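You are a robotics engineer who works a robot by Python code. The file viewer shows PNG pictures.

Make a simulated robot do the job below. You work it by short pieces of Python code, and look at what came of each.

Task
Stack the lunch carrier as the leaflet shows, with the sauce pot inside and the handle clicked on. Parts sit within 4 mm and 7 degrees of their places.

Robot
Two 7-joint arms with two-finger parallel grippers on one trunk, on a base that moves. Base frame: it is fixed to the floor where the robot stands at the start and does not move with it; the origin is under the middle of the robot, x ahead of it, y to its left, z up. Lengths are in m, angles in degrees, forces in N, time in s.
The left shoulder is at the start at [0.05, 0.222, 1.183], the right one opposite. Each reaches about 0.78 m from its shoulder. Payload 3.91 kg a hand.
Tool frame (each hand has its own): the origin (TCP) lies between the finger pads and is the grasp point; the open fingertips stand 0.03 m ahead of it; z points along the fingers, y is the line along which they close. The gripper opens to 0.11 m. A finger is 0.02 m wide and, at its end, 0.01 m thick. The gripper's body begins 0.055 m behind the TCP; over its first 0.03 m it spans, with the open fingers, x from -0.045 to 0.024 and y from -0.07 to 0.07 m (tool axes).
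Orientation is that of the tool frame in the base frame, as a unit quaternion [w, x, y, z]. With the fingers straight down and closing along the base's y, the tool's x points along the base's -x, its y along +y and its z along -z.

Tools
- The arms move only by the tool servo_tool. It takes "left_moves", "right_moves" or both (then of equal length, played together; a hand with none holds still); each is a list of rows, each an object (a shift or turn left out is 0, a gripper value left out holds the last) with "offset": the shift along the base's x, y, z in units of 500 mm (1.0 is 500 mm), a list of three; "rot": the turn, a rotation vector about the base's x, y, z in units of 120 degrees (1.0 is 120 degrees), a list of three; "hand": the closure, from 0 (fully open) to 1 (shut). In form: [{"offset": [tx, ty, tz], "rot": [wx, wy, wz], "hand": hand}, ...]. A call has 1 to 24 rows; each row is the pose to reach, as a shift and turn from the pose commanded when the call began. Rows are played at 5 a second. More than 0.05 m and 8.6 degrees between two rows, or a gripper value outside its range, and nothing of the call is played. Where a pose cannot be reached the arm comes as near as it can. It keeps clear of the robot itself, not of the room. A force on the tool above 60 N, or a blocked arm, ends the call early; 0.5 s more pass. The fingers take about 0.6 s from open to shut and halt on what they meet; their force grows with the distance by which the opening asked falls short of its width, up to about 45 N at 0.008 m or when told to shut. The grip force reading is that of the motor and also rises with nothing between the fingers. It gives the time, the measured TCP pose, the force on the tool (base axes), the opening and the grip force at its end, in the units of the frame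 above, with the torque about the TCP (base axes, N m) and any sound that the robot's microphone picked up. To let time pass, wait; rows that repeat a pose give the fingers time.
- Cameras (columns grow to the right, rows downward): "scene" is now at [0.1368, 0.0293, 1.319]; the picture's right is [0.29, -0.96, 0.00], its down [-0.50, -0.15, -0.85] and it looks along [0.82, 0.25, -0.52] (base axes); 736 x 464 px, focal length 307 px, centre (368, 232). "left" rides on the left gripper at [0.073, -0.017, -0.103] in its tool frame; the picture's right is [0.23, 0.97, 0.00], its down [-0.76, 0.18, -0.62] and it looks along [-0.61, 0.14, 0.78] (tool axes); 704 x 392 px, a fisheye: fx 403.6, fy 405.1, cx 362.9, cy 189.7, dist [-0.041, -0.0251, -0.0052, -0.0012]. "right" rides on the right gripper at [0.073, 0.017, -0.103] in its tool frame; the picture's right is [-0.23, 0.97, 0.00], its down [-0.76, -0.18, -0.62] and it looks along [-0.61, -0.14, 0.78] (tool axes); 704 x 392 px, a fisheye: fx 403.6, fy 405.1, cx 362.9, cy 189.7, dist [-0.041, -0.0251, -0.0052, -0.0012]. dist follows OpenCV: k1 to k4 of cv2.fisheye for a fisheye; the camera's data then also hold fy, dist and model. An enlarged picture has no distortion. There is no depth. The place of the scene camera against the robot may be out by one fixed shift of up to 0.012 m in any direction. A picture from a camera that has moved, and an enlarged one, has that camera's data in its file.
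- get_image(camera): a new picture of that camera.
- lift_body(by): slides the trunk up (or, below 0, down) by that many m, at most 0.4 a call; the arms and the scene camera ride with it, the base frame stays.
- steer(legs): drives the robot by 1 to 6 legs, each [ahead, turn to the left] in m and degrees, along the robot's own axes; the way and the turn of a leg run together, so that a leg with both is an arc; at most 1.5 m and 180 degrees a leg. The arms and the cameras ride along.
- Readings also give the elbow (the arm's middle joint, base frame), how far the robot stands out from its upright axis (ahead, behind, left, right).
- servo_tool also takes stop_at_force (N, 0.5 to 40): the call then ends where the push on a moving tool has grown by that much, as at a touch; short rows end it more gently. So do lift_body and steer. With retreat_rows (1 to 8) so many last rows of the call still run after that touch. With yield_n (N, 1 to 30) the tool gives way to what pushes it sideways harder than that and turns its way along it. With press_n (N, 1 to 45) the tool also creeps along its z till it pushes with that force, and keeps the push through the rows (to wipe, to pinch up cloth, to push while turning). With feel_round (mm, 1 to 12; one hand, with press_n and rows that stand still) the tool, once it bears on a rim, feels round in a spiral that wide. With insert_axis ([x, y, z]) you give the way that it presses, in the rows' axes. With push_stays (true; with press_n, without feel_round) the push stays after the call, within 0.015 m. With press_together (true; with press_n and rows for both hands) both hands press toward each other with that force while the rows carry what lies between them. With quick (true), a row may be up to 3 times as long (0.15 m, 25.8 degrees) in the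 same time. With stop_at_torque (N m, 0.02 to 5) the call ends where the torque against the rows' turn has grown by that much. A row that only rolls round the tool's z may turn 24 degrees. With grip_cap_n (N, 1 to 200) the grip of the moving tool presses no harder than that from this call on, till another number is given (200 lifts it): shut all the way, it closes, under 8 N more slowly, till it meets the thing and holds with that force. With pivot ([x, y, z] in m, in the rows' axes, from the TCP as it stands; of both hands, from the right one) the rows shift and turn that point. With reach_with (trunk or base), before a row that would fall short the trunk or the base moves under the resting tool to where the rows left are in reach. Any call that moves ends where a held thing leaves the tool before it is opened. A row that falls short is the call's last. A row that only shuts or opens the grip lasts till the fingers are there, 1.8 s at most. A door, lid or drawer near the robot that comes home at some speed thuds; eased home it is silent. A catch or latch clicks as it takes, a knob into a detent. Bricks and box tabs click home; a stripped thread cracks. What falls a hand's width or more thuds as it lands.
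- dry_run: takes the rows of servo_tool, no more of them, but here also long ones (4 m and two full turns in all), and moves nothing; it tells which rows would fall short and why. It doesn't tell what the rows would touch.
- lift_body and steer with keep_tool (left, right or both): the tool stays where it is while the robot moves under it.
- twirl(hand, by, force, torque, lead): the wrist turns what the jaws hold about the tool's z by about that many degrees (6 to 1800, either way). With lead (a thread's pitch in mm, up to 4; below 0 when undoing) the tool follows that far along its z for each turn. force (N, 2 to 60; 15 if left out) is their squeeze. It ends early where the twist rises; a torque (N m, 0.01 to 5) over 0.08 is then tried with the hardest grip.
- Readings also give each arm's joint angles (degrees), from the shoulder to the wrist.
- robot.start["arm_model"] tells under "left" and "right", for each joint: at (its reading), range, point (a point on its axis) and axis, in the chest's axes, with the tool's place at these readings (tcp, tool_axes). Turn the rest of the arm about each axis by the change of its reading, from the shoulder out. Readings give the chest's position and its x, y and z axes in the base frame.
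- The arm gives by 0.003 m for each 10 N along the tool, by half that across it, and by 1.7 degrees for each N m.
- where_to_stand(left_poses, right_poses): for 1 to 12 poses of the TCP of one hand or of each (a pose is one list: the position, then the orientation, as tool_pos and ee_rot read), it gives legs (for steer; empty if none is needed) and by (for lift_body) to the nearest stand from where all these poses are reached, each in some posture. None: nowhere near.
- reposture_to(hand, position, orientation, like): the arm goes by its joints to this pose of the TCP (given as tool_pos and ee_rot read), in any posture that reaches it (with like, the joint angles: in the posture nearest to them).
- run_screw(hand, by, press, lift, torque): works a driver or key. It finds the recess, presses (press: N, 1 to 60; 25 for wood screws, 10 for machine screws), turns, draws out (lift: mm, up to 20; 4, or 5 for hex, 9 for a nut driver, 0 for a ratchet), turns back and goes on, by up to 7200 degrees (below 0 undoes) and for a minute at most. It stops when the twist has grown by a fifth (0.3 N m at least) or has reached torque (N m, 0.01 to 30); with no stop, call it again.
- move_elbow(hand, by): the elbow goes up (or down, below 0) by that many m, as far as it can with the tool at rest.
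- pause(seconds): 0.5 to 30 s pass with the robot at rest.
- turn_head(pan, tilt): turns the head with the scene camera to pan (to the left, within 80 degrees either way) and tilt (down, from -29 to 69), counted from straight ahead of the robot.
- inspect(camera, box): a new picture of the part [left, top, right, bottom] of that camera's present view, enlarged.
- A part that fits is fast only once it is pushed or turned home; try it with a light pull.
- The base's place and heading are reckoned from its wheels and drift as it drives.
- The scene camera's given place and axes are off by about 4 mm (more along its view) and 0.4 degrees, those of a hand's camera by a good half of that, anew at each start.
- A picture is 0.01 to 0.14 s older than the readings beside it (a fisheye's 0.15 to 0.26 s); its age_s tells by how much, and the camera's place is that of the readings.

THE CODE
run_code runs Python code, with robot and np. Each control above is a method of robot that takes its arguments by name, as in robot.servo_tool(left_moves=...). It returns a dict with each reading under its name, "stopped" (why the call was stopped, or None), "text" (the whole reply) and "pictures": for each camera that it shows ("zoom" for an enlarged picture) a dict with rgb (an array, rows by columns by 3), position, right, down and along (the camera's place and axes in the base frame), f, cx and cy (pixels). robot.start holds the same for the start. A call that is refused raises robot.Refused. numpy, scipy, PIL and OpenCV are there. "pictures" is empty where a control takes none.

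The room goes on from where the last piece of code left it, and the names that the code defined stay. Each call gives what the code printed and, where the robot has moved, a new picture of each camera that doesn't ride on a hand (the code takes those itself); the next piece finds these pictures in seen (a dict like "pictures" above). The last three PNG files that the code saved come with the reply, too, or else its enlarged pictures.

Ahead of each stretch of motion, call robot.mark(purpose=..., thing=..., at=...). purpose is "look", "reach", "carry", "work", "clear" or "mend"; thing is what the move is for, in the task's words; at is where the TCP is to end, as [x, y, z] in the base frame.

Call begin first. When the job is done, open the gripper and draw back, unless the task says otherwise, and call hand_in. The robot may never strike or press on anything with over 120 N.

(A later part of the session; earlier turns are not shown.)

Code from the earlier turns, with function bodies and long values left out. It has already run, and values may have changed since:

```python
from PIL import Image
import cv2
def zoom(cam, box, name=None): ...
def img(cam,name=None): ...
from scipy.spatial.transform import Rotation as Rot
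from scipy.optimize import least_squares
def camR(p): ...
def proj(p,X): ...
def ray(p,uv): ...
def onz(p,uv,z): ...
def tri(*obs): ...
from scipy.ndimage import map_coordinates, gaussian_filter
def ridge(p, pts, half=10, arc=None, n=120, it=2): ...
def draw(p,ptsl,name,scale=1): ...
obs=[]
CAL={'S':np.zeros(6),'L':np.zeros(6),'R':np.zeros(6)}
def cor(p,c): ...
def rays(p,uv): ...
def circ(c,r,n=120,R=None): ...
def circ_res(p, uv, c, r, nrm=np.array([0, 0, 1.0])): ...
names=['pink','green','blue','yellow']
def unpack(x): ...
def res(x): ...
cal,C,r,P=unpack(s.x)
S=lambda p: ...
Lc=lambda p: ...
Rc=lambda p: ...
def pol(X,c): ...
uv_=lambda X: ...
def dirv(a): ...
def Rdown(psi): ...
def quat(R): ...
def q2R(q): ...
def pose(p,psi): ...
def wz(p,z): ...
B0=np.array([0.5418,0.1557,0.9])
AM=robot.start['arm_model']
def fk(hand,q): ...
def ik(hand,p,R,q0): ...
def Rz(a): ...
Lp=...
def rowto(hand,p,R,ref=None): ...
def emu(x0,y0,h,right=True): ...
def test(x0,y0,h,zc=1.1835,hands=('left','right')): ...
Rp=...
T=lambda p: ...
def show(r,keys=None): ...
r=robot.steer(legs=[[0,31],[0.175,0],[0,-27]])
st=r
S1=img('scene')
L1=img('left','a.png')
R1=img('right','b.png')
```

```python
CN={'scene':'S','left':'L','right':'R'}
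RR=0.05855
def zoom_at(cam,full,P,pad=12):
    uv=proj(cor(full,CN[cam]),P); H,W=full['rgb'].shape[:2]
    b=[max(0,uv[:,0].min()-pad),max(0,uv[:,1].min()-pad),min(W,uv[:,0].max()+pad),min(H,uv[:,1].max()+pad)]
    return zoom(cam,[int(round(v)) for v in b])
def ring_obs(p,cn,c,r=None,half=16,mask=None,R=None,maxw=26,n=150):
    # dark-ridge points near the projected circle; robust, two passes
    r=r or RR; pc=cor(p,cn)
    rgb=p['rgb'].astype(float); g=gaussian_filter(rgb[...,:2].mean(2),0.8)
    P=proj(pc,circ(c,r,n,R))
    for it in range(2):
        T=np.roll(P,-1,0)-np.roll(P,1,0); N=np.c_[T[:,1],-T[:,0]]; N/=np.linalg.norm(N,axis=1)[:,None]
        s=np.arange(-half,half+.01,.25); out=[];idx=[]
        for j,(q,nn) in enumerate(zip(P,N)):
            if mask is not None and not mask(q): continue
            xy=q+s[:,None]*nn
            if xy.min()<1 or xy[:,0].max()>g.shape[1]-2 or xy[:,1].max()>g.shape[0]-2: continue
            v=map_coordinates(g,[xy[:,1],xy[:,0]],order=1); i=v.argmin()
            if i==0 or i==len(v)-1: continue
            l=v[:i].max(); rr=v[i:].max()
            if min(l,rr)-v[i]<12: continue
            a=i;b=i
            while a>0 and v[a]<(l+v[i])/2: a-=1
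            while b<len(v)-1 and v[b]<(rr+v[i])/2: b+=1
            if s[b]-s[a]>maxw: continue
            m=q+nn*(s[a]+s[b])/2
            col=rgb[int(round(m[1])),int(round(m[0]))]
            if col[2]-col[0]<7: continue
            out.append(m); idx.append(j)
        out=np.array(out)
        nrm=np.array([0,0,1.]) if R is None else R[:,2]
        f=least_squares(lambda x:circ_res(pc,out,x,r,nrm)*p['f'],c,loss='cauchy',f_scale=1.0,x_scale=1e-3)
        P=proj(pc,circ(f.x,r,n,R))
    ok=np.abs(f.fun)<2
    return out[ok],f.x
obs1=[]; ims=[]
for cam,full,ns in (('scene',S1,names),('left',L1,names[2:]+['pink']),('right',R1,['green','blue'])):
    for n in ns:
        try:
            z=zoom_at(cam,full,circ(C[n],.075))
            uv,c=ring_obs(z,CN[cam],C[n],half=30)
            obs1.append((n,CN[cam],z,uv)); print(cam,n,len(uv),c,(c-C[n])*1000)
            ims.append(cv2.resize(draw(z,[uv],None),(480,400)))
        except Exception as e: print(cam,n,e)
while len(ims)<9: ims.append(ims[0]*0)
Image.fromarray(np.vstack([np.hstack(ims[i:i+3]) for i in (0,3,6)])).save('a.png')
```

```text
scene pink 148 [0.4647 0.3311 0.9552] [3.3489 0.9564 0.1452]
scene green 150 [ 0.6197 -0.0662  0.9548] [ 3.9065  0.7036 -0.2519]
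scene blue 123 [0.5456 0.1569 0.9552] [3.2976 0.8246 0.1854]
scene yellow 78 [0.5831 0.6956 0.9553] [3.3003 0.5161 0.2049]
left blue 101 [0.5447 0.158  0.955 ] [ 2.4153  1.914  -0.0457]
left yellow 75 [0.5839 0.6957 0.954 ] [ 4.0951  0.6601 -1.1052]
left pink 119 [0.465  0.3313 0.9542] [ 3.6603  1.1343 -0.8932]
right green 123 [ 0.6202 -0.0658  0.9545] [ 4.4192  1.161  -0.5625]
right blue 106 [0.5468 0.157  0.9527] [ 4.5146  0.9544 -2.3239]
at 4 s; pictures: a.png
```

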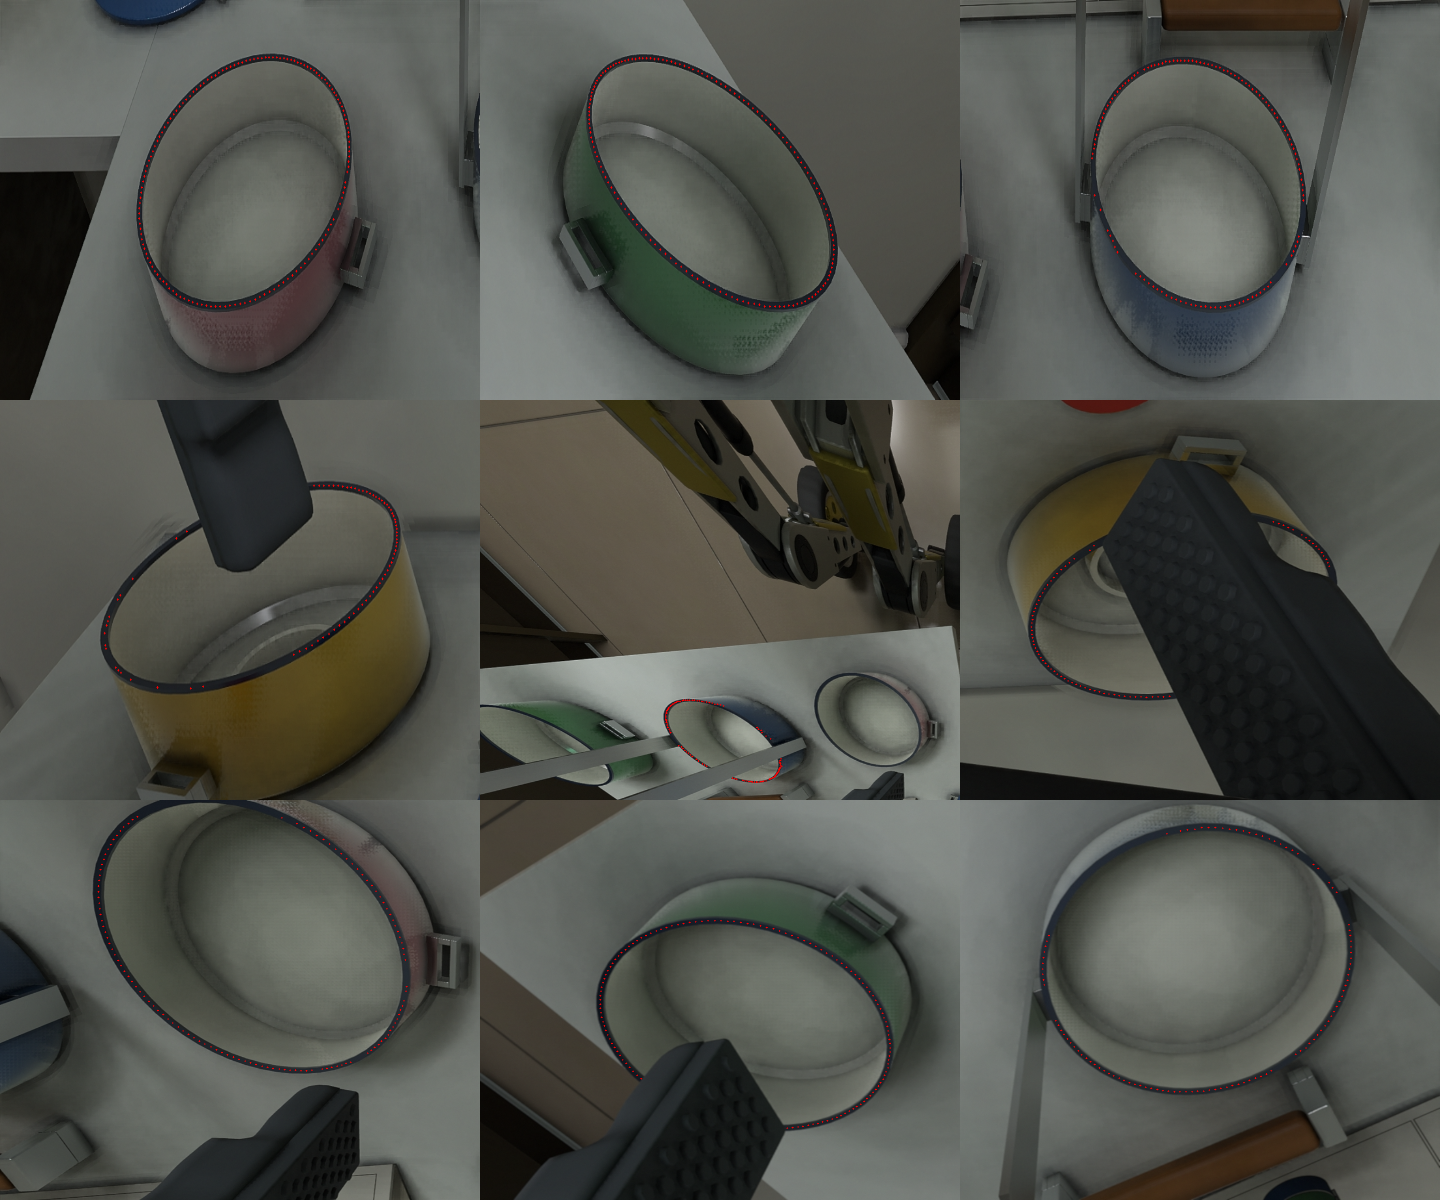

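```python
C={'pink':np.array([.4648,.3312,.955]),'green':np.array([.6199,-.066,.955]),'blue':np.array([.5457,.157,.955]),'yellow':np.array([.5834,.6957,.955])}
from scipy.interpolate import PchipInterpolator
def cur(hand): return np.array(st[hand+'_tool_pos']),q2R(st[hand+'_ee_rot'])
def psi_of(R): return float(np.degrees(np.arctan2(R[1,0],R[0,0]))%360)
def path(hand,wps,vmax=0.042,wmax=7.5,n=None,blend=0.04,ramp=0.22):
    # wps: (pos, psi or R or None, closure or None); corners are rounded; eased in and out
    p0,R0_=cur(hand); h0=1-st[hand+'_width']/0.11
    h0=HC.get(hand,h0)
    P=[p0];RV=[np.zeros(3)];H=[h0]
    for w in wps:
        P.append(np.array(w[0],float))
        if w[1] is None: RV.append(RV[-1])
        else:
            R=Rdown(w[1]) if np.isscalar(w[1]) else w[1]
            RV.append(np.degrees(Rot.from_matrix(R@R0_.T).as_rotvec()))
        H.append(H[-1] if len(w)<3 or w[2] is None else w[2])
    X=np.c_[np.array(P)-p0,np.array(RV),H]
    D=[X[0]]
    for i in range(1,len(X)):
        if i<len(X)-1:
            la=max(np.linalg.norm(X[i,:3]-X[i-1,:3]),1e-6); lb=max(np.linalg.norm(X[i+1,:3]-X[i,:3]),1e-6)
            b=wps[i-1][3] if len(wps[i-1])>3 else blend
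            A=X[i]+(X[i-1]-X[i])*min(.5,b/la); B=X[i]+(X[i+1]-X[i])*min(.5,b/lb)
            for t in np.linspace(0,1,12): D.append((1-t)**2*A+2*t*(1-t)*X[i]+t*t*B)
        else: D.append(X[i])
    D=np.array(D); d=np.diff(D,axis=0)
    s=np.r_[0,np.cumsum(np.maximum(np.maximum(np.linalg.norm(d[:,:3],axis=1)/vmax,np.linalg.norm(d[:,3:6],axis=1)/wmax),1e-6))]
    N=n or max(2,int(np.ceil(s[-1]/(1-ramp))))
    tt=np.linspace(0,1,400); v=np.minimum(1,np.minimum(tt,1-tt)/ramp); u=np.cumsum(v); u=(u-u[0])/(u[-1]-u[0])
    ss=np.interp(np.arange(1,N+1)/N,tt,u)*s[-1]
    Y=np.array([np.interp(ss,s,D[:,k]) for k in range(7)]).T
    return [{'offset':[float(v) for v in y[:3]/0.5],'rot':[float(v) for v in y[3:6]/120],'hand':float(np.clip(y[6],0,1))} for y in Y]
HC={'left':0.,'right':0.}
def cl(w): return 1-w/0.11
def brief(r):
    print('t',r['time'],'stopped',r['stopped'])
    for h in ('left','right'):
        R=q2R(r[h+'_ee_rot'])
        print(h,r[h+'_tool_pos'],'psi %.2f'%psi_of(R),'zaxis',R[:,2].round(4),'F',r[h+'_ft_force'],'T',r[h+'_torque'],'w',r[h+'_width'],'g',r[h+'_grasp_force'],'q',r[h+'_joint angles'])
    print('chest',r['chest position'],r['robot x, y, heading'])
    known=('time','left_','right_','trunk travel','robot x','stands out','chest','head pan')
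    for l in r['text'].split('\n'):
        if not l.startswith(known): print('>>',l)
def play(left=None,right=None,**kw):
    global st
    if left and right:
        n=max(len(left),len(right)); left=left+[left[-1]]*(n-len(left)); right=right+[right[-1]]*(n-len(right))
    a={}
    if left: a['left_moves']=left
    if right: a['right_moves']=right
    r=robot.servo_tool(**a,**kw); st=r
    for h,m in (('left',left),('right',right)):
        if m and 'hand' in m[-1] and not r['stopped']: HC[h]=m[-1]['hand']
    brief(r); return r
def dry(left=None,right=None):
    if left and right:
        n=max(len(left),len(right)); left=left+[left[-1]]*(n-len(left)); right=right+[right[-1]]*(n-len(right))
    a={}
    if left: a['left_moves']=left
    if right: a['right_moves']=right
    t=robot.dry_run(**a)['text']; print('dry',len(left or right),t); return 'every row is in reach' in t
zg1=zoom('scene',[528,378,578,422],'a.png')
zt1=zoom('scene',[345,240,405,280],'b.png')
zt2=zoom('scene',[470,252,530,292],'c.png')
```

```text
at 4 s; pictures: a.png, b.png, c.png
```

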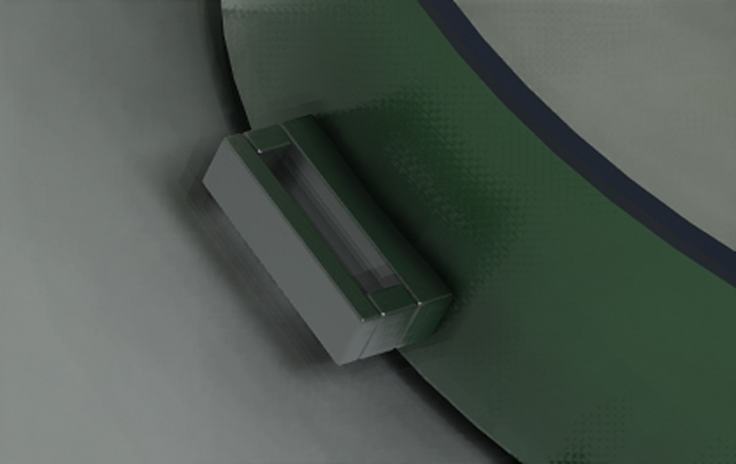

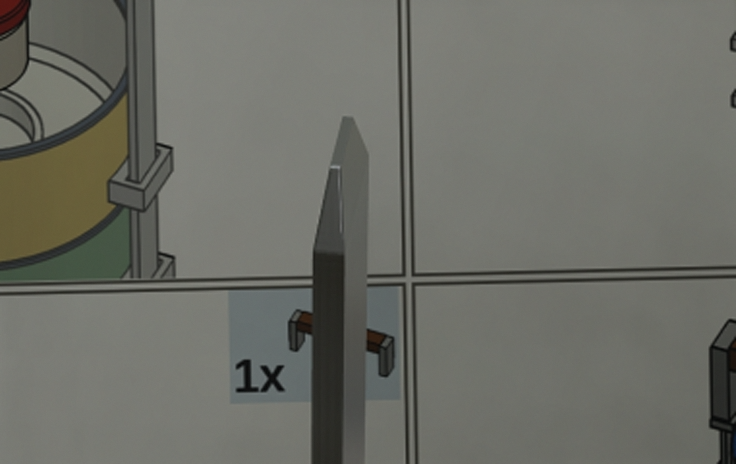

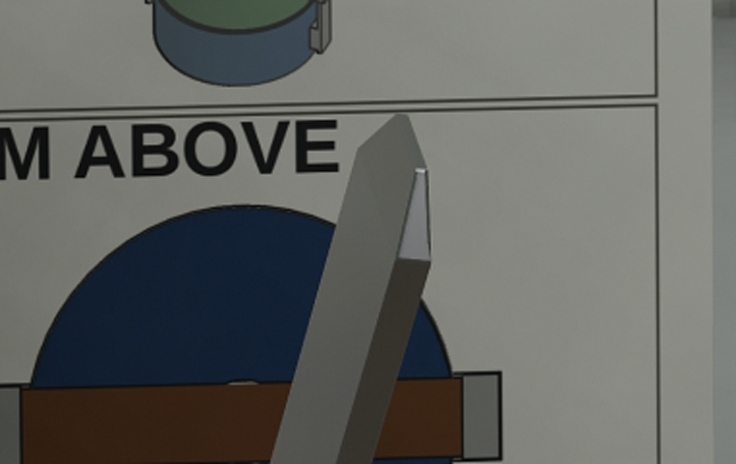

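```python
def ang(v): return float(np.degrees(np.arctan2(v[1],v[0]))%360)
for z in (1.133,1.1347,1.136):
    a=[onz(S(zt1),q,z) for q in [(335,167),(348,117)]]; b=[onz(S(zt2),q,z) for q in [(421,169),(402,114)]]
    A=np.mean(a,0);B=np.mean(b,0)
    print(z,A,B,(A+B)/2,np.linalg.norm(A-B),ang(A-B),np.linalg.norm(a[0]-a[1]))
# upright section
for z in (1.125,1.127):
    a=[onz(S(zt1),q,z) for q in [(314,252),(344,252),(368,155)]]; b=[onz(S(zt2),q,z) for q in [(431,262),(398,258),(357,150)]]
    print(z,np.linalg.norm(a[0]-a[1]),np.linalg.norm(a[1]-a[2]),np.linalg.norm(b[0]-b[1]),np.linalg.norm(b[1]-b[2]),(a[1]+a[2]+b[1]+b[2])/4)
for z in (0.92,0.921,0.922):
    P=[onz(S(zg1),q,z) for q in [(227,136),(363,320),(452,296),(311,115)]]
    sl=[onz(S(zg1),q,z) for q in [(259,153),(367,292),(405,283),(294,143)]]
    print(z,[pol(x,C['green']) for x in P],pol(np.mean(sl,0),C['green']),ang(P[0]-P[1])+90,np.linalg.norm(sl[0]-sl[1]),np.linalg.norm(sl[1]-sl[2]))
zr5=[o[2] for o in obs1 if o[0]=='green' and o[1]=='R'][0]
Image.fromarray(zr5['rgb']).save('a.png')
zy=zoom('left',[485,120,545,160],'b.png')
zy2=zoom('scene',[112,283,168,345],'c.png')
```

```text
1.133 [0.5343 0.2227 1.133 ] [0.5611 0.0908 1.133 ] [0.5477 0.1567 1.133 ] 0.1345611284932481 101.4783471967347 0.008115841096484989
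1.1347 [0.532  0.2219 1.1347] [0.5586 0.0912 1.1347] [0.5453 0.1565 1.1347] 0.13336405493630063 101.47834719673472 0.008043641503052801
1.136 [0.5303 0.2213 1.136 ] [0.5567 0.0915 1.136 ] [0.5435 0.1564 1.136 ] 0.1324486457456939 101.47834719673477 0.007988430049251755
1.125 0.0027711361998524866 0.015604037268997879 0.002726766259642324 0.015488072045234705 [0.5492 0.1569 1.125 ]
1.127 0.0027432987743312987 0.01544728704310558 0.0026993745519844617 0.015332486747027791 [0.5465 0.1566 1.127 ]
0.92 [(71.6, 114.6), (71.8, 134.0), (59.2, 136.2), (59.2, 112.7)] (65.3, 124.4) 123.79109801504148 0.01845075320208821 0.005411946839763831
0.921 [(72.2, 115.0), (72.6, 134.2), (60.0, 136.4), (59.8, 113.2)] (66.0, 124.7) 123.79109801504147 0.01840509367713751 0.005398554057417425
0.922 [(72.9, 115.4), (73.3, 134.4), (60.8, 136.6), (60.5, 113.8)] (66.7, 125.1) 123.79109801504157 0.018359434152186917 0.005385161275071114
at 4 s; pictures: a.png, b.png, c.png
```

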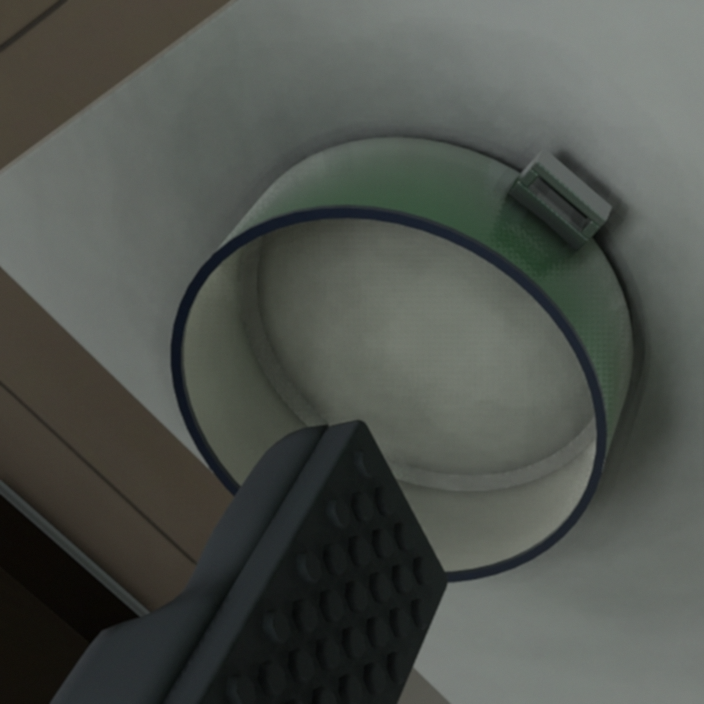

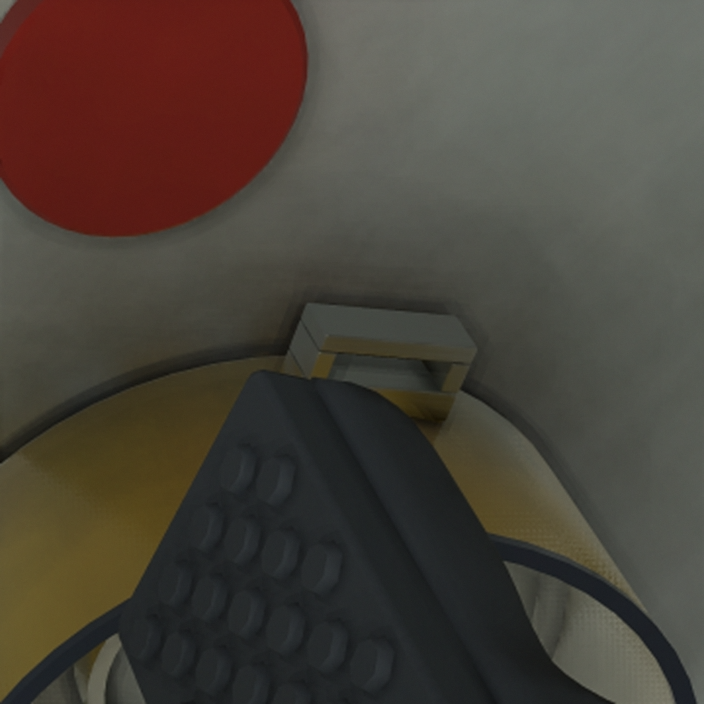

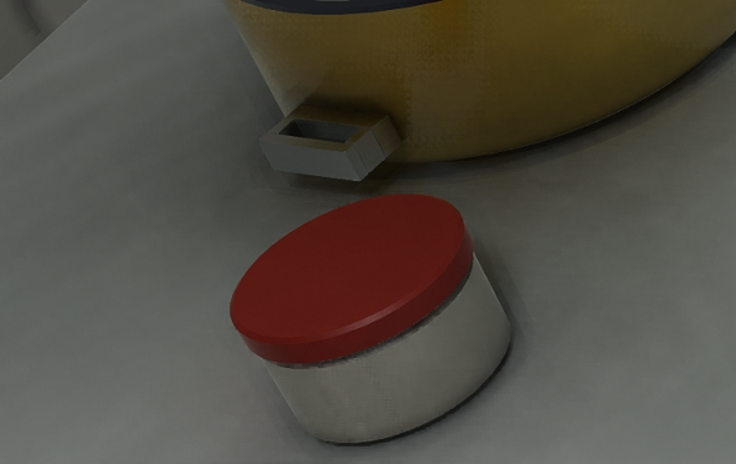

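```python
TIP=np.array([0.5455,0.1567,1.1347]); AB=101.48
print([pol(onz(S(zy2),q,.922),C['yellow']) for q in [(261,141),(347,151),(319,130)]],[pol(onz(Lc(zy),q,.922),C['yellow']) for q in [(322,335),(477,349)]])
def chest():
    return np.array(st['chest position']),np.array(st['chest axes']).T
def ikw(hand,p,R,q0):
    c,A=chest(); return ik(hand,A.T@(p-c),A.T@R,np.array(q0,float))
def fkw(hand,q):
    c,A=chest(); P,R,pts=fk(hand,q); return A@P+c,A@R,pts@A.T+c
yg=C['yellow']+RR*dirv(280.5)
for tgt in (wz(yg,1.05),np.array([.53,.6,1.08])):
    q1,e,mg=ikw('left',tgt,Rdown(190.5),[100,62,-100,57,94,-92,1]); print(q1,e,mg)
    q0=np.array(st['left_joint angles'])
    for t in np.linspace(0,1,9):
        P,R,pts=fkw('left',q0+(q1-q0)*t); print(P.round(3),uv_(P),R[:,2].round(2),pts[3].round(2))
```

```text
[(73.4, -177.6), (73.2, -159.2), (66.9, -169.0)] [(73.6, -158.4), (73.2, -177.7)]
[ 104.8408   64.3254 -101.7819   60.8838   94.7693  -94.5367    2.9409] 0.0004864330148480179 20.463257107249575
[0.434 0.48  1.171] (0.578, 0.291, 1.171) [ 0.  0. -1.] [0.16 0.57 1.32]
[0.441 0.529 1.159] (0.602, 0.334, 1.159) [ 0.07 -0.11 -0.99] [0.15 0.59 1.29]
[0.45  0.567 1.133] (0.624, 0.367, 1.133) [ 0.12 -0.2  -0.97] [0.15 0.6  1.25]
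[0.465 0.591 1.099] (0.647, 0.384, 1.099) [ 0.14 -0.27 -0.95] [0.16 0.61 1.21]
[0.487 0.603 1.065] (0.672, 0.387, 1.065) [ 0.13 -0.31 -0.94] [0.18 0.61 1.19]
[0.514 0.607 1.038] (0.698, 0.381, 1.038) [ 0.1  -0.31 -0.94] [0.21 0.61 1.17]
[0.544 0.61  1.023] (0.727, 0.373, 1.023) [ 0.06 -0.26 -0.96] [0.25 0.6  1.17]
[0.571 0.619 1.026] (0.756, 0.371, 1.026) [ 0.02 -0.16 -0.99] [0.28 0.59 1.19]
[0.594 0.638 1.05 ] (0.784, 0.381, 1.05) [-0. -0. -1.] [0.31 0.58 1.22]
[ 114.2177   77.2373 -102.8486   85.6463   94.4424 -101.1705   15.0977] 0.000779436320976333 13.829474465550874
[0.434 0.48  1.171] (0.578, 0.291, 1.171) [ 0.  0. -1.] [0.16 0.57 1.32]
[0.43  0.521 1.161] (0.589, 0.331, 1.161) [ 0.05 -0.06 -1.  ] [0.14 0.59 1.29]
[0.43  0.551 1.143] (0.6, 0.359, 1.143) [ 0.09 -0.13 -0.99] [0.13 0.6  1.26]
[0.437 0.57  1.119] (0.613, 0.375, 1.119) [ 0.1  -0.18 -0.98] [0.14 0.6  1.23]
[0.45  0.58  1.095] (0.629, 0.379, 1.095) [ 0.1  -0.22 -0.97] [0.15 0.61 1.21]
[0.47  0.583 1.077] (0.648, 0.374, 1.077) [ 0.08 -0.22 -0.97] [0.17 0.61 1.19]
[0.492 0.584 1.067] (0.669, 0.368, 1.067) [ 0.05 -0.19 -0.98] [0.2  0.61 1.19]
[0.513 0.588 1.067] (0.69, 0.364, 1.067) [ 0.02 -0.12 -0.99] [0.23 0.61 1.19]
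[0.53 0.6  1.08] (0.71, 0.369, 1.08) [-0. -0. -1.] [0.25 0.6  1.21]
at 4 s; pictures: none, as the robot has not moved
```

```python
AG=125.1
gg=C['green']+RR*dirv(AG+90)
rows=path('right',[((.545,-.075,1.19),145,cl(.06),.08),(wz(gg,1.015),AG,cl(.04))])
if dry(right=rows):
    robot.mark(purpose='reach',thing='green pot',at=list(wz(gg,0.955)))
    play(right=rows)
R2=img('right','a.png'); S2=img('scene')
z=zoom('scene',[480,130,736,440],'b.png')
```

```text
dry 12 every row is in reach
t 7.2 stopped None
left [0.4342, 0.4786, 1.171] psi 183.67 zaxis [ 0.  0. -1.] F [0.2, -0.7, 0.2] T [-0.03, 0.03, 0.0] w 0.11 g 0.0 q [10.4, 117.6, 9.0, 115.0, 123.2, -95.3, 26.3]
right [0.5722, -0.0972, 1.0142] psi 125.08 zaxis [-0.0036 -0.0026 -1.    ] F [0.2, 0.4, 0.6] T [-0.01, -0.01, 0.0] w 0.04 g 0.0 q [108.2, 51.6, -108.2, 112.1, -80.8, 82.7, -63.4]
chest [0.1513, 0.0882, 1.1825] [0.1489, 0.0885, 3.6]
>> right joints allow a turn about the tool's z of: [240.0, -110.0]
at 7 s; pictures: scene, a.png, b.png
```

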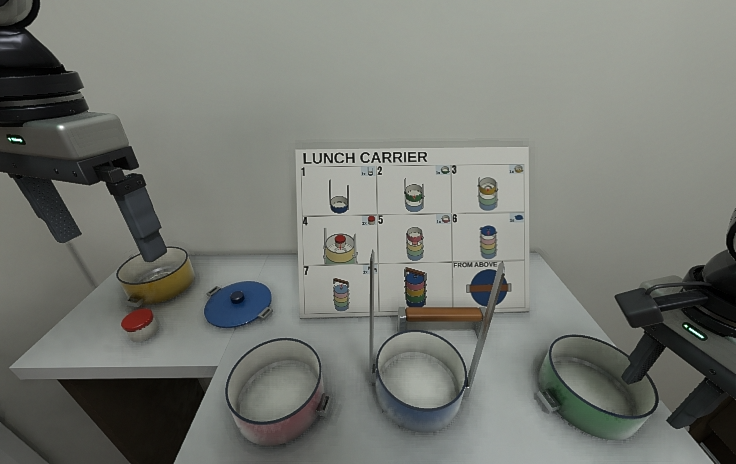

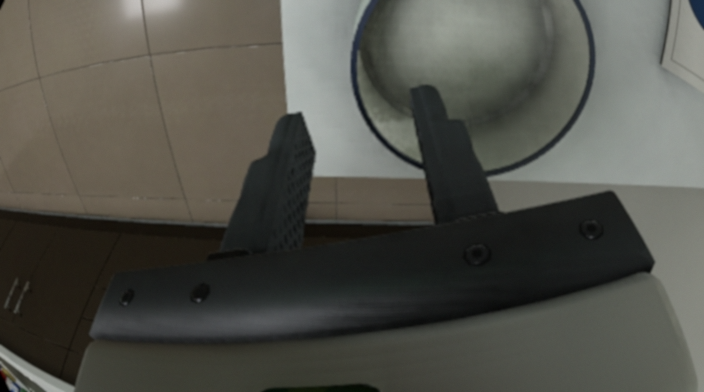

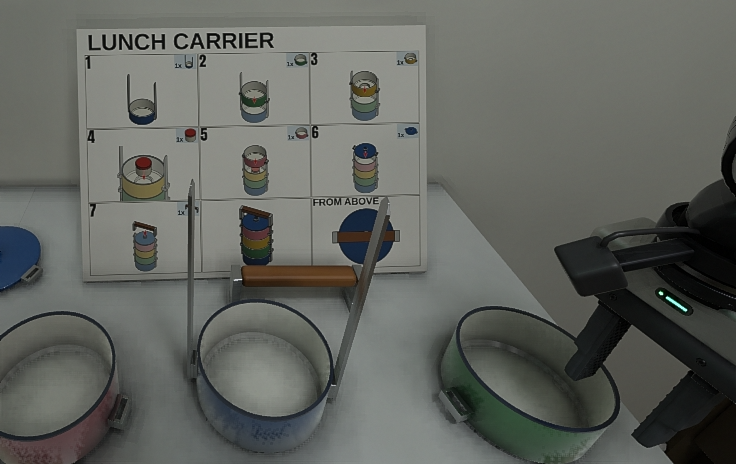

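```python
z=zoom_at('right',R2,circ(C['green'],.065))
uv,c=ring_obs(z,'R',C['green'],half=30); print(len(uv),c,(c-C['green'])*1000)
obs1.append(('green','R',z,uv))
draw(z,[uv],'a.png')
zc2=zoom('scene',[600,260,736,440])
p,R=cur('right')
T=lambda v:np.atleast_2d(v)@R.T+p
def seg(a,b,n=20): return np.linspace(a,b,n)
g=[proj(S(zc2),T([.073,.017,-.103]))]
g.append(proj(S(zc2),T(np.vstack([seg([.05,y,-.103],[.10,y,-.103],11) for y in (-.01,.0,.017,.03,.04,.05)]))))
g.append(proj(S(zc2),T(np.vstack([seg([-.01,y,.03],[.01,y,.03],10) for y in (-.03,-.02,.02,.03)]))))
draw(zc2,g,'b.png',scale=2)
```

```text
106 [ 0.6184 -0.0672  0.9507] [-1.5388 -1.2288 -4.3077]
at 7 s; pictures: a.png, b.png
```

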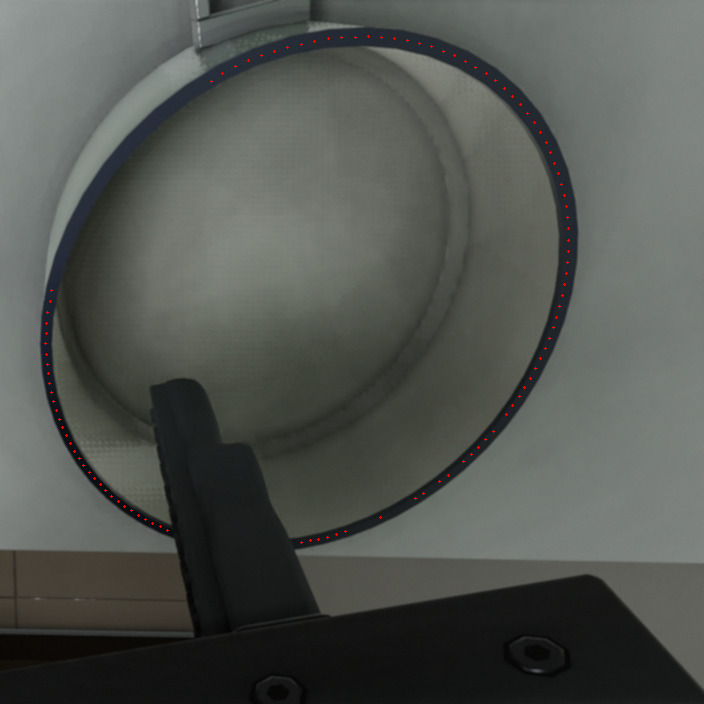

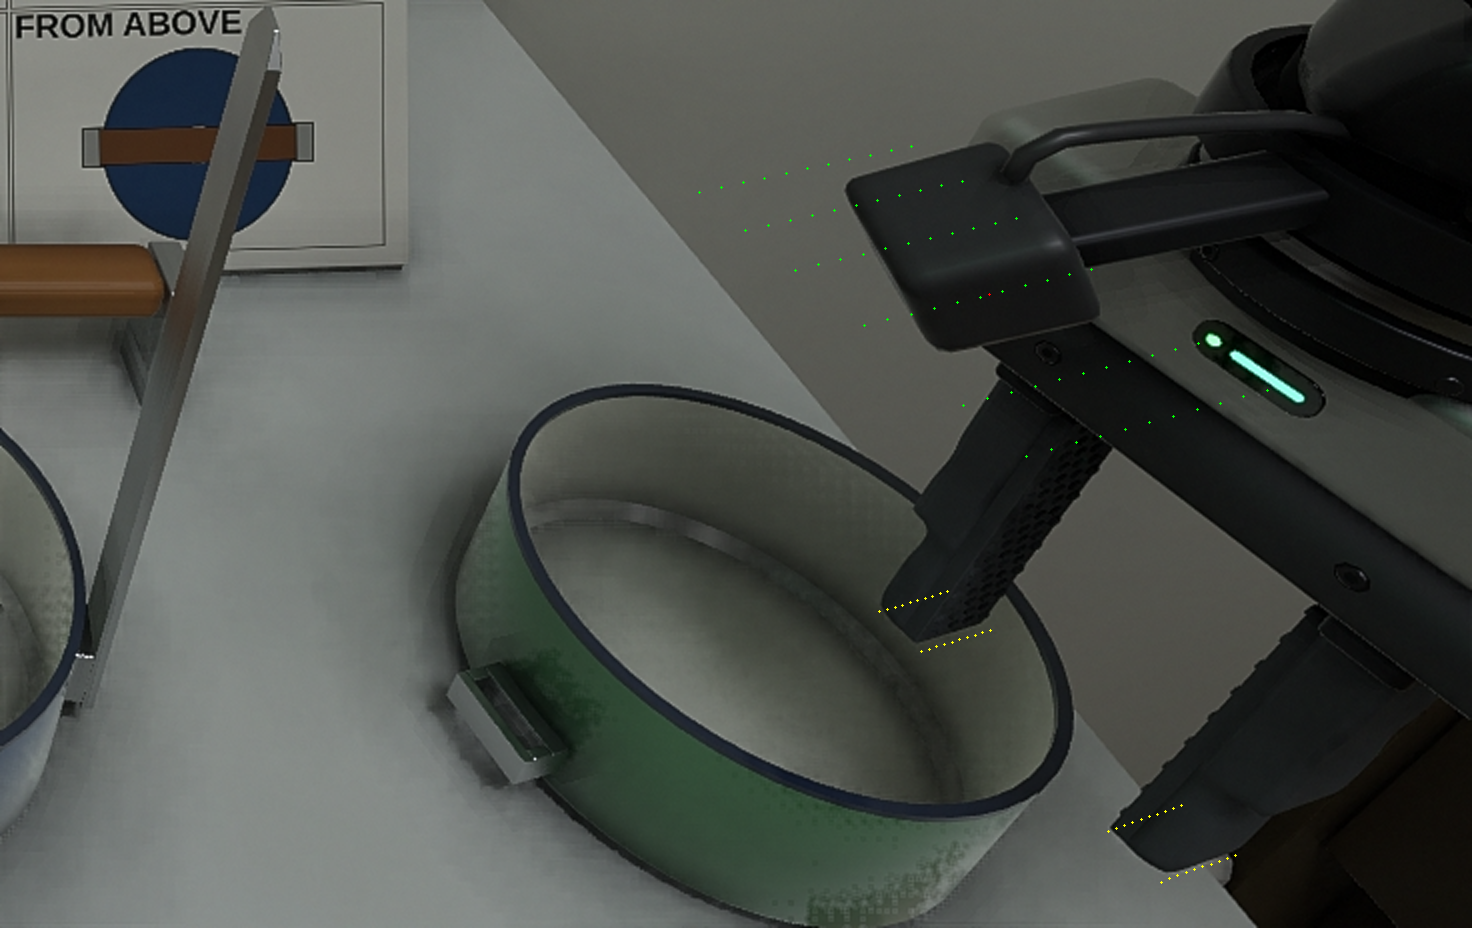

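```python
def moved(p,d):
    q=dict(p); R=Rz(np.degrees(d[2])); q['position']=R@p['position']+[d[0],d[1],0]
    for k in('right','down','along'): q[k]=R@p[k]
    return q
def bundle(apply=True):
    global RR
    keys=sorted({(tuple(np.round(o[2]['position'],3)),o[1]) for o in obs+obs1})
    def up(x):
        return {'S':x[0:6],'L':x[6:12],'R':x[12:18]},{n:np.array([x[18+2*i],x[19+2*i],x[26]]) for i,n in enumerate(names)},x[27],x[28:31],dict(zip(keys,x[31:].reshape(-1,6)))
    def res(x):
        cal,Cc,r,d,ex=up(x); out=[]
        for k,OB in enumerate((obs,obs1)):
            for n,c,p,uv in OB:
                pc=cor(p,cal[c]+ex[(tuple(np.round(p['position'],3)),c)])
                if k==0: pc=moved(pc,d)
                out.append(circ_res(pc,uv[::2],Cc[n],r)/0.0005/np.sqrt(len(uv)/16))
        out.append(cal['S']/np.r_[[.007]*3,[np.radians(.3)]*3])
        for c in 'LR': out.append(cal[c]/np.r_[[.0016,.0016,.0025],[np.radians(.2)]*3])
        for e in ex.values(): out.append(e/np.r_[[.0004]*3,[np.radians(.04)]*3])
        return np.concatenate(out)
    x0=np.r_[CAL['S'],CAL['L'],CAL['R'],np.concatenate([C[n][:2] for n in names]),.955,RR,.003,.001,0,np.zeros(6*len(keys))]
    s=least_squares(res,x0,loss='soft_l1',x_scale=.001)
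    cal,Cc,r,d,ex=up(s.x)
    print(s.cost,{k:(v[:3]*1000,np.degrees(v[3:])) for k,v in cal.items()},Cc,r,d,sep='\n')
    print('sd',np.sqrt(np.diag(np.linalg.inv(s.jac.T@s.jac)))[18:28]*1000)
    print({k:np.abs(v[:3]).max().round(4) for k,v in ex.items()})
    if apply: CAL.update(cal); C.update(Cc); RR=r
bundle()
```

```text
40.77556558561394
{'S': (array([-11.8995,  -0.9549,  -5.7852]), array([ 0.0436,  0.0193, -0.0415])), 'L': (array([ 5.5675, -1.7249,  1.7297]), array([ 0.0614,  0.0776, -0.0487])), 'R': (array([ 2.6593,  1.2745, -1.5168]), array([ 0.05  , -0.0015, -0.0997]))}
{'pink': array([0.4652, 0.336 , 0.9499]), 'green': array([ 0.6212, -0.0659,  0.9499]), 'blue': array([0.5468, 0.1598, 0.9499]), 'yellow': array([0.5854, 0.7048, 0.9499])}
0.05923718142584855
[ 0.0017 -0.0001  0.0002]
sd [1.1628 1.6134 1.2286 1.0628 1.0937 1.2432 1.9549 2.8199 2.2848 0.1995]
{((np.float64(0.137), np.float64(0.029), np.float64(1.319)), 'S'): np.float64(0.0001), ((np.float64(0.235), np.float64(0.356), np.float64(1.274)), 'L'): np.float64(0.0002), ((np.float64(0.268), np.float64(0.028), np.float64(1.361)), 'R'): np.float64(0.001), ((np.float64(0.286), np.float64(0.126), np.float64(1.319)), 'S'): np.float64(0.0001), ((np.float64(0.362), np.float64(0.458), np.float64(1.273)), 'L'): np.float64(0.0001), ((np.float64(0.416), np.float64(0.132), np.float64(1.36)), 'R'): np.float64(0.0003), ((np.float64(0.544), np.float64(-0.026), np.float64(1.116)), 'R'): np.float64(0.0004)}
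at 7 s; pictures: none, as the robot has not moved
```

```python
zf1=zoom('right',[260,60,470,200])
p,R=cur('right'); T=lambda v:np.atleast_2d(v)@R.T+p
def fing(w): return np.vstack([seg([-.01,y,.03],[.01,y,.03],10) for y in (-w/2,w/2)]+[seg([x,y,.03],[x,y,-.02],15) for y in (-w/2,w/2) for x in (-.01,.01)])
draw(zf1,[proj(zf1,T(fing(.04))),proj(Rc(zf1),T(fing(.04)))],'a.png',scale=2)
```

```text
at 7 s; pictures: a.png
```

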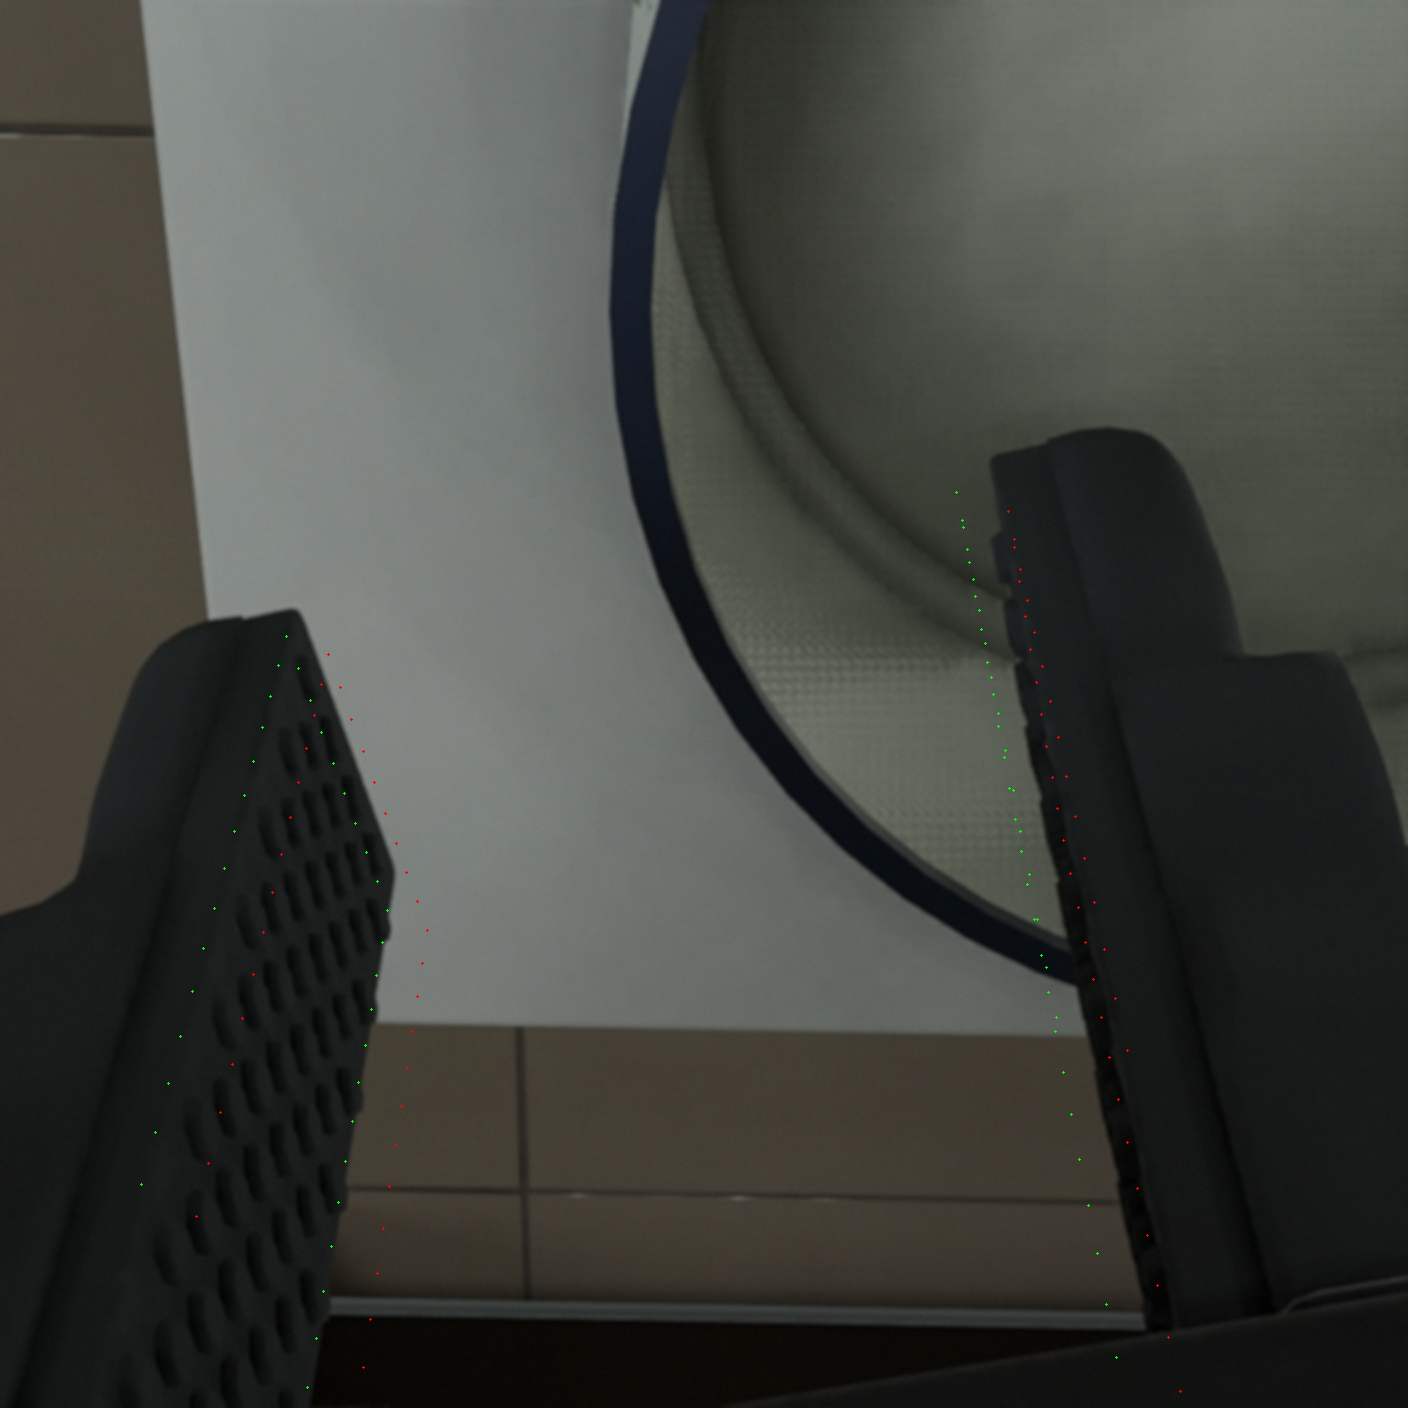

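```python
CAL.update({'S':np.r_[np.array([-8.4239,-2.6205,-5.4871])/1000,np.radians([0.0872,0.0929,-0.0222])],'L':np.r_[np.array([-0.2472,-2.192,0.7422])/1000,np.radians([0.099,0.1297,-0.0308])],'R':np.r_[np.array([0.5,1.7897,-0.1916])/1000,np.radians([0.0671,-0.0204,-0.0159])]})
RR=0.05855
C={'pink':np.array([.4648,.3312,.955]),'green':np.array([.6199,-.066,.955]),'blue':np.array([.5457,.157,.955]),'yellow':np.array([.5834,.6957,.955])}
gg=np.array([.6186,-.0671,0])+RR*dirv(AG+90)
rows=path('right',[(wz(gg,0.985),AG,cl(.03),.02),(wz(gg,0.951),AG,cl(.024))],vmax=.02)
rows+= [dict(rows[-1],hand=1.0)]
robot.mark(purpose='reach',thing='green pot',at=list(wz(gg,0.951)))
play(right=rows)
R3=img('right','a.png')
```

```text
t 9.1 stopped None
left [0.434, 0.4786, 1.1711] psi 183.67 zaxis [ 0.002   0.0001 -1.    ] F [-0.2, -1.0, 0.4] T [0.03, -0.01, 0.0] w 0.11 g 0.0 q [10.4, 117.6, 9.0, 114.9, 123.2, -95.3, 26.3]
right [0.5709, -0.1018, 0.9542] psi 125.23 zaxis [ 0.0009 -0.0027 -1.    ] F [-0.8, 0.4, 1.3] T [-0.02, -0.03, 0.05] w 0.0036 g 45.0 q [102.3, 51.7, -112.7, 112.5, -87.9, 75.1, -62.6]
chest [0.1511, 0.0883, 1.1822] [0.1488, 0.0885, 3.6]
>> right joints allow a turn about the tool's z of: [230.0, -110.0]
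at 9 s; pictures: scene, a.png
```

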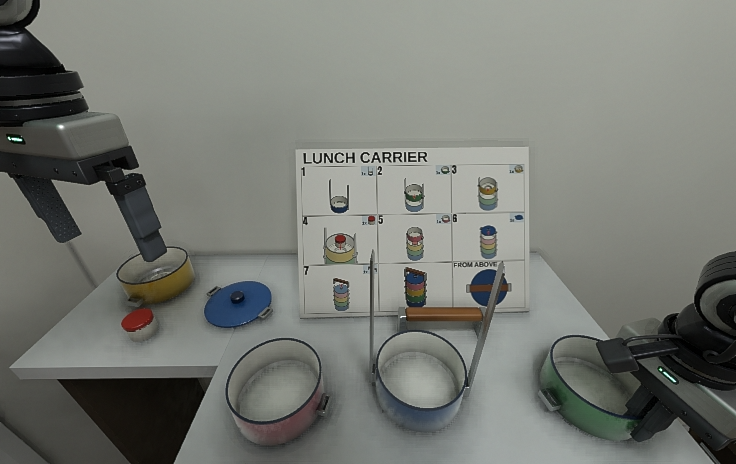

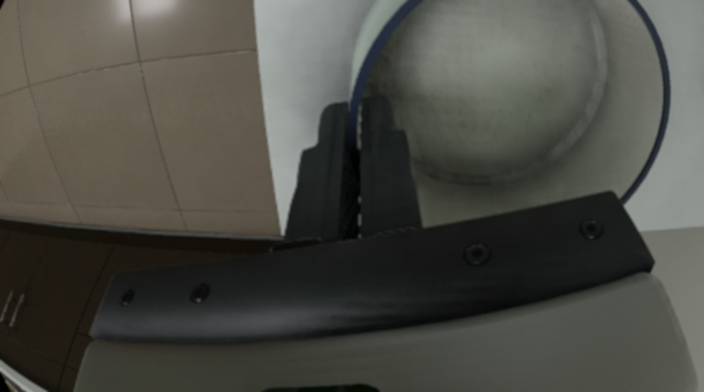

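```python
p,R=cur('right')
hov=wz(TIP-RR*dirv(AB-90),1.203)
rows=path('right',[(p+[0,0,.05],None,None,.03),((.53,-.06,1.212),112,None,.05),(hov,AB)])
if dry(right=rows):
    robot.mark(purpose='carry',thing='green pot',at=list(wz(hov,1.008)))
    play(right=rows)
R4=img('right','a.png'); S4=img('scene')
```

```text
dry 15 every row is in reach
t 12.6 stopped None
left [0.4342, 0.4787, 1.1709] psi 183.67 zaxis [ 0.  0. -1.] F [0.1, -0.2, -0.4] T [0.02, -0.04, -0.02] w 0.11 g 0.1 q [10.4, 117.5, 8.9, 115.0, 123.1, -95.2, 26.3]
right [0.488, 0.1448, 1.2005] psi 101.45 zaxis [ 0.0028  0.0003 -1.    ] F [-0.5, -0.5, -1.5] T [-0.03, 0.11, 0.02] w 0.0036 g 45.5 q [129.5, 8.6, -94.3, 90.9, -51.0, 91.5, -16.3]
chest [0.1514, 0.0883, 1.183] [0.1489, 0.0885, 3.6]
>> right joints allow a turn about the tool's z of: [230.0, -160.0]
at 13 s; pictures: scene, a.png
```

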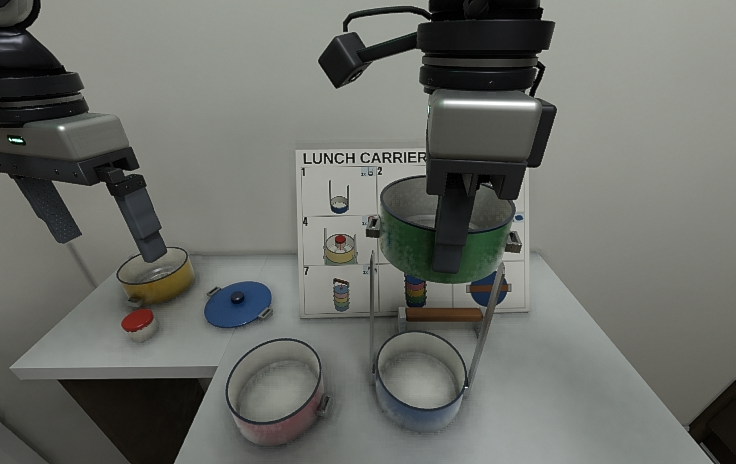

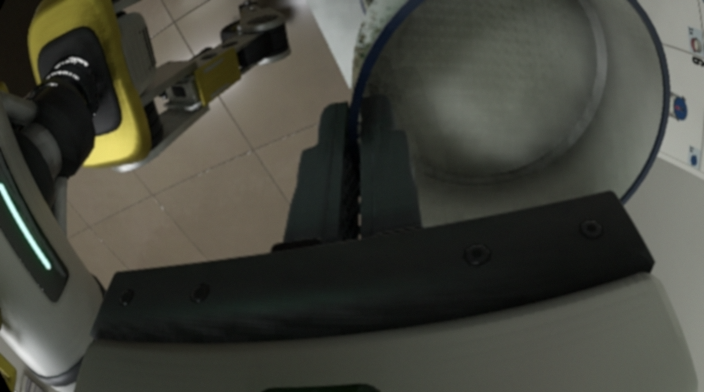

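```python
zA=zoom('scene',[340,208,412,268],'a.png')
zB=zoom('scene',[474,218,546,278],'b.png')
zC=zoom('scene',[358,165,530,290])
p,R=cur('right'); c0=p+RR*R[:,1]+[0,0,.001]
uv,c=ring_obs(zC,'S',c0,half=24,maxw=18); print(len(uv),c,c0)
draw(zC,[uv],'c.png')
```

```text
36 [0.5422 0.1548 1.2031] [0.5454 0.1564 1.2017]
at 13 s; pictures: a.png, b.png, c.png
```

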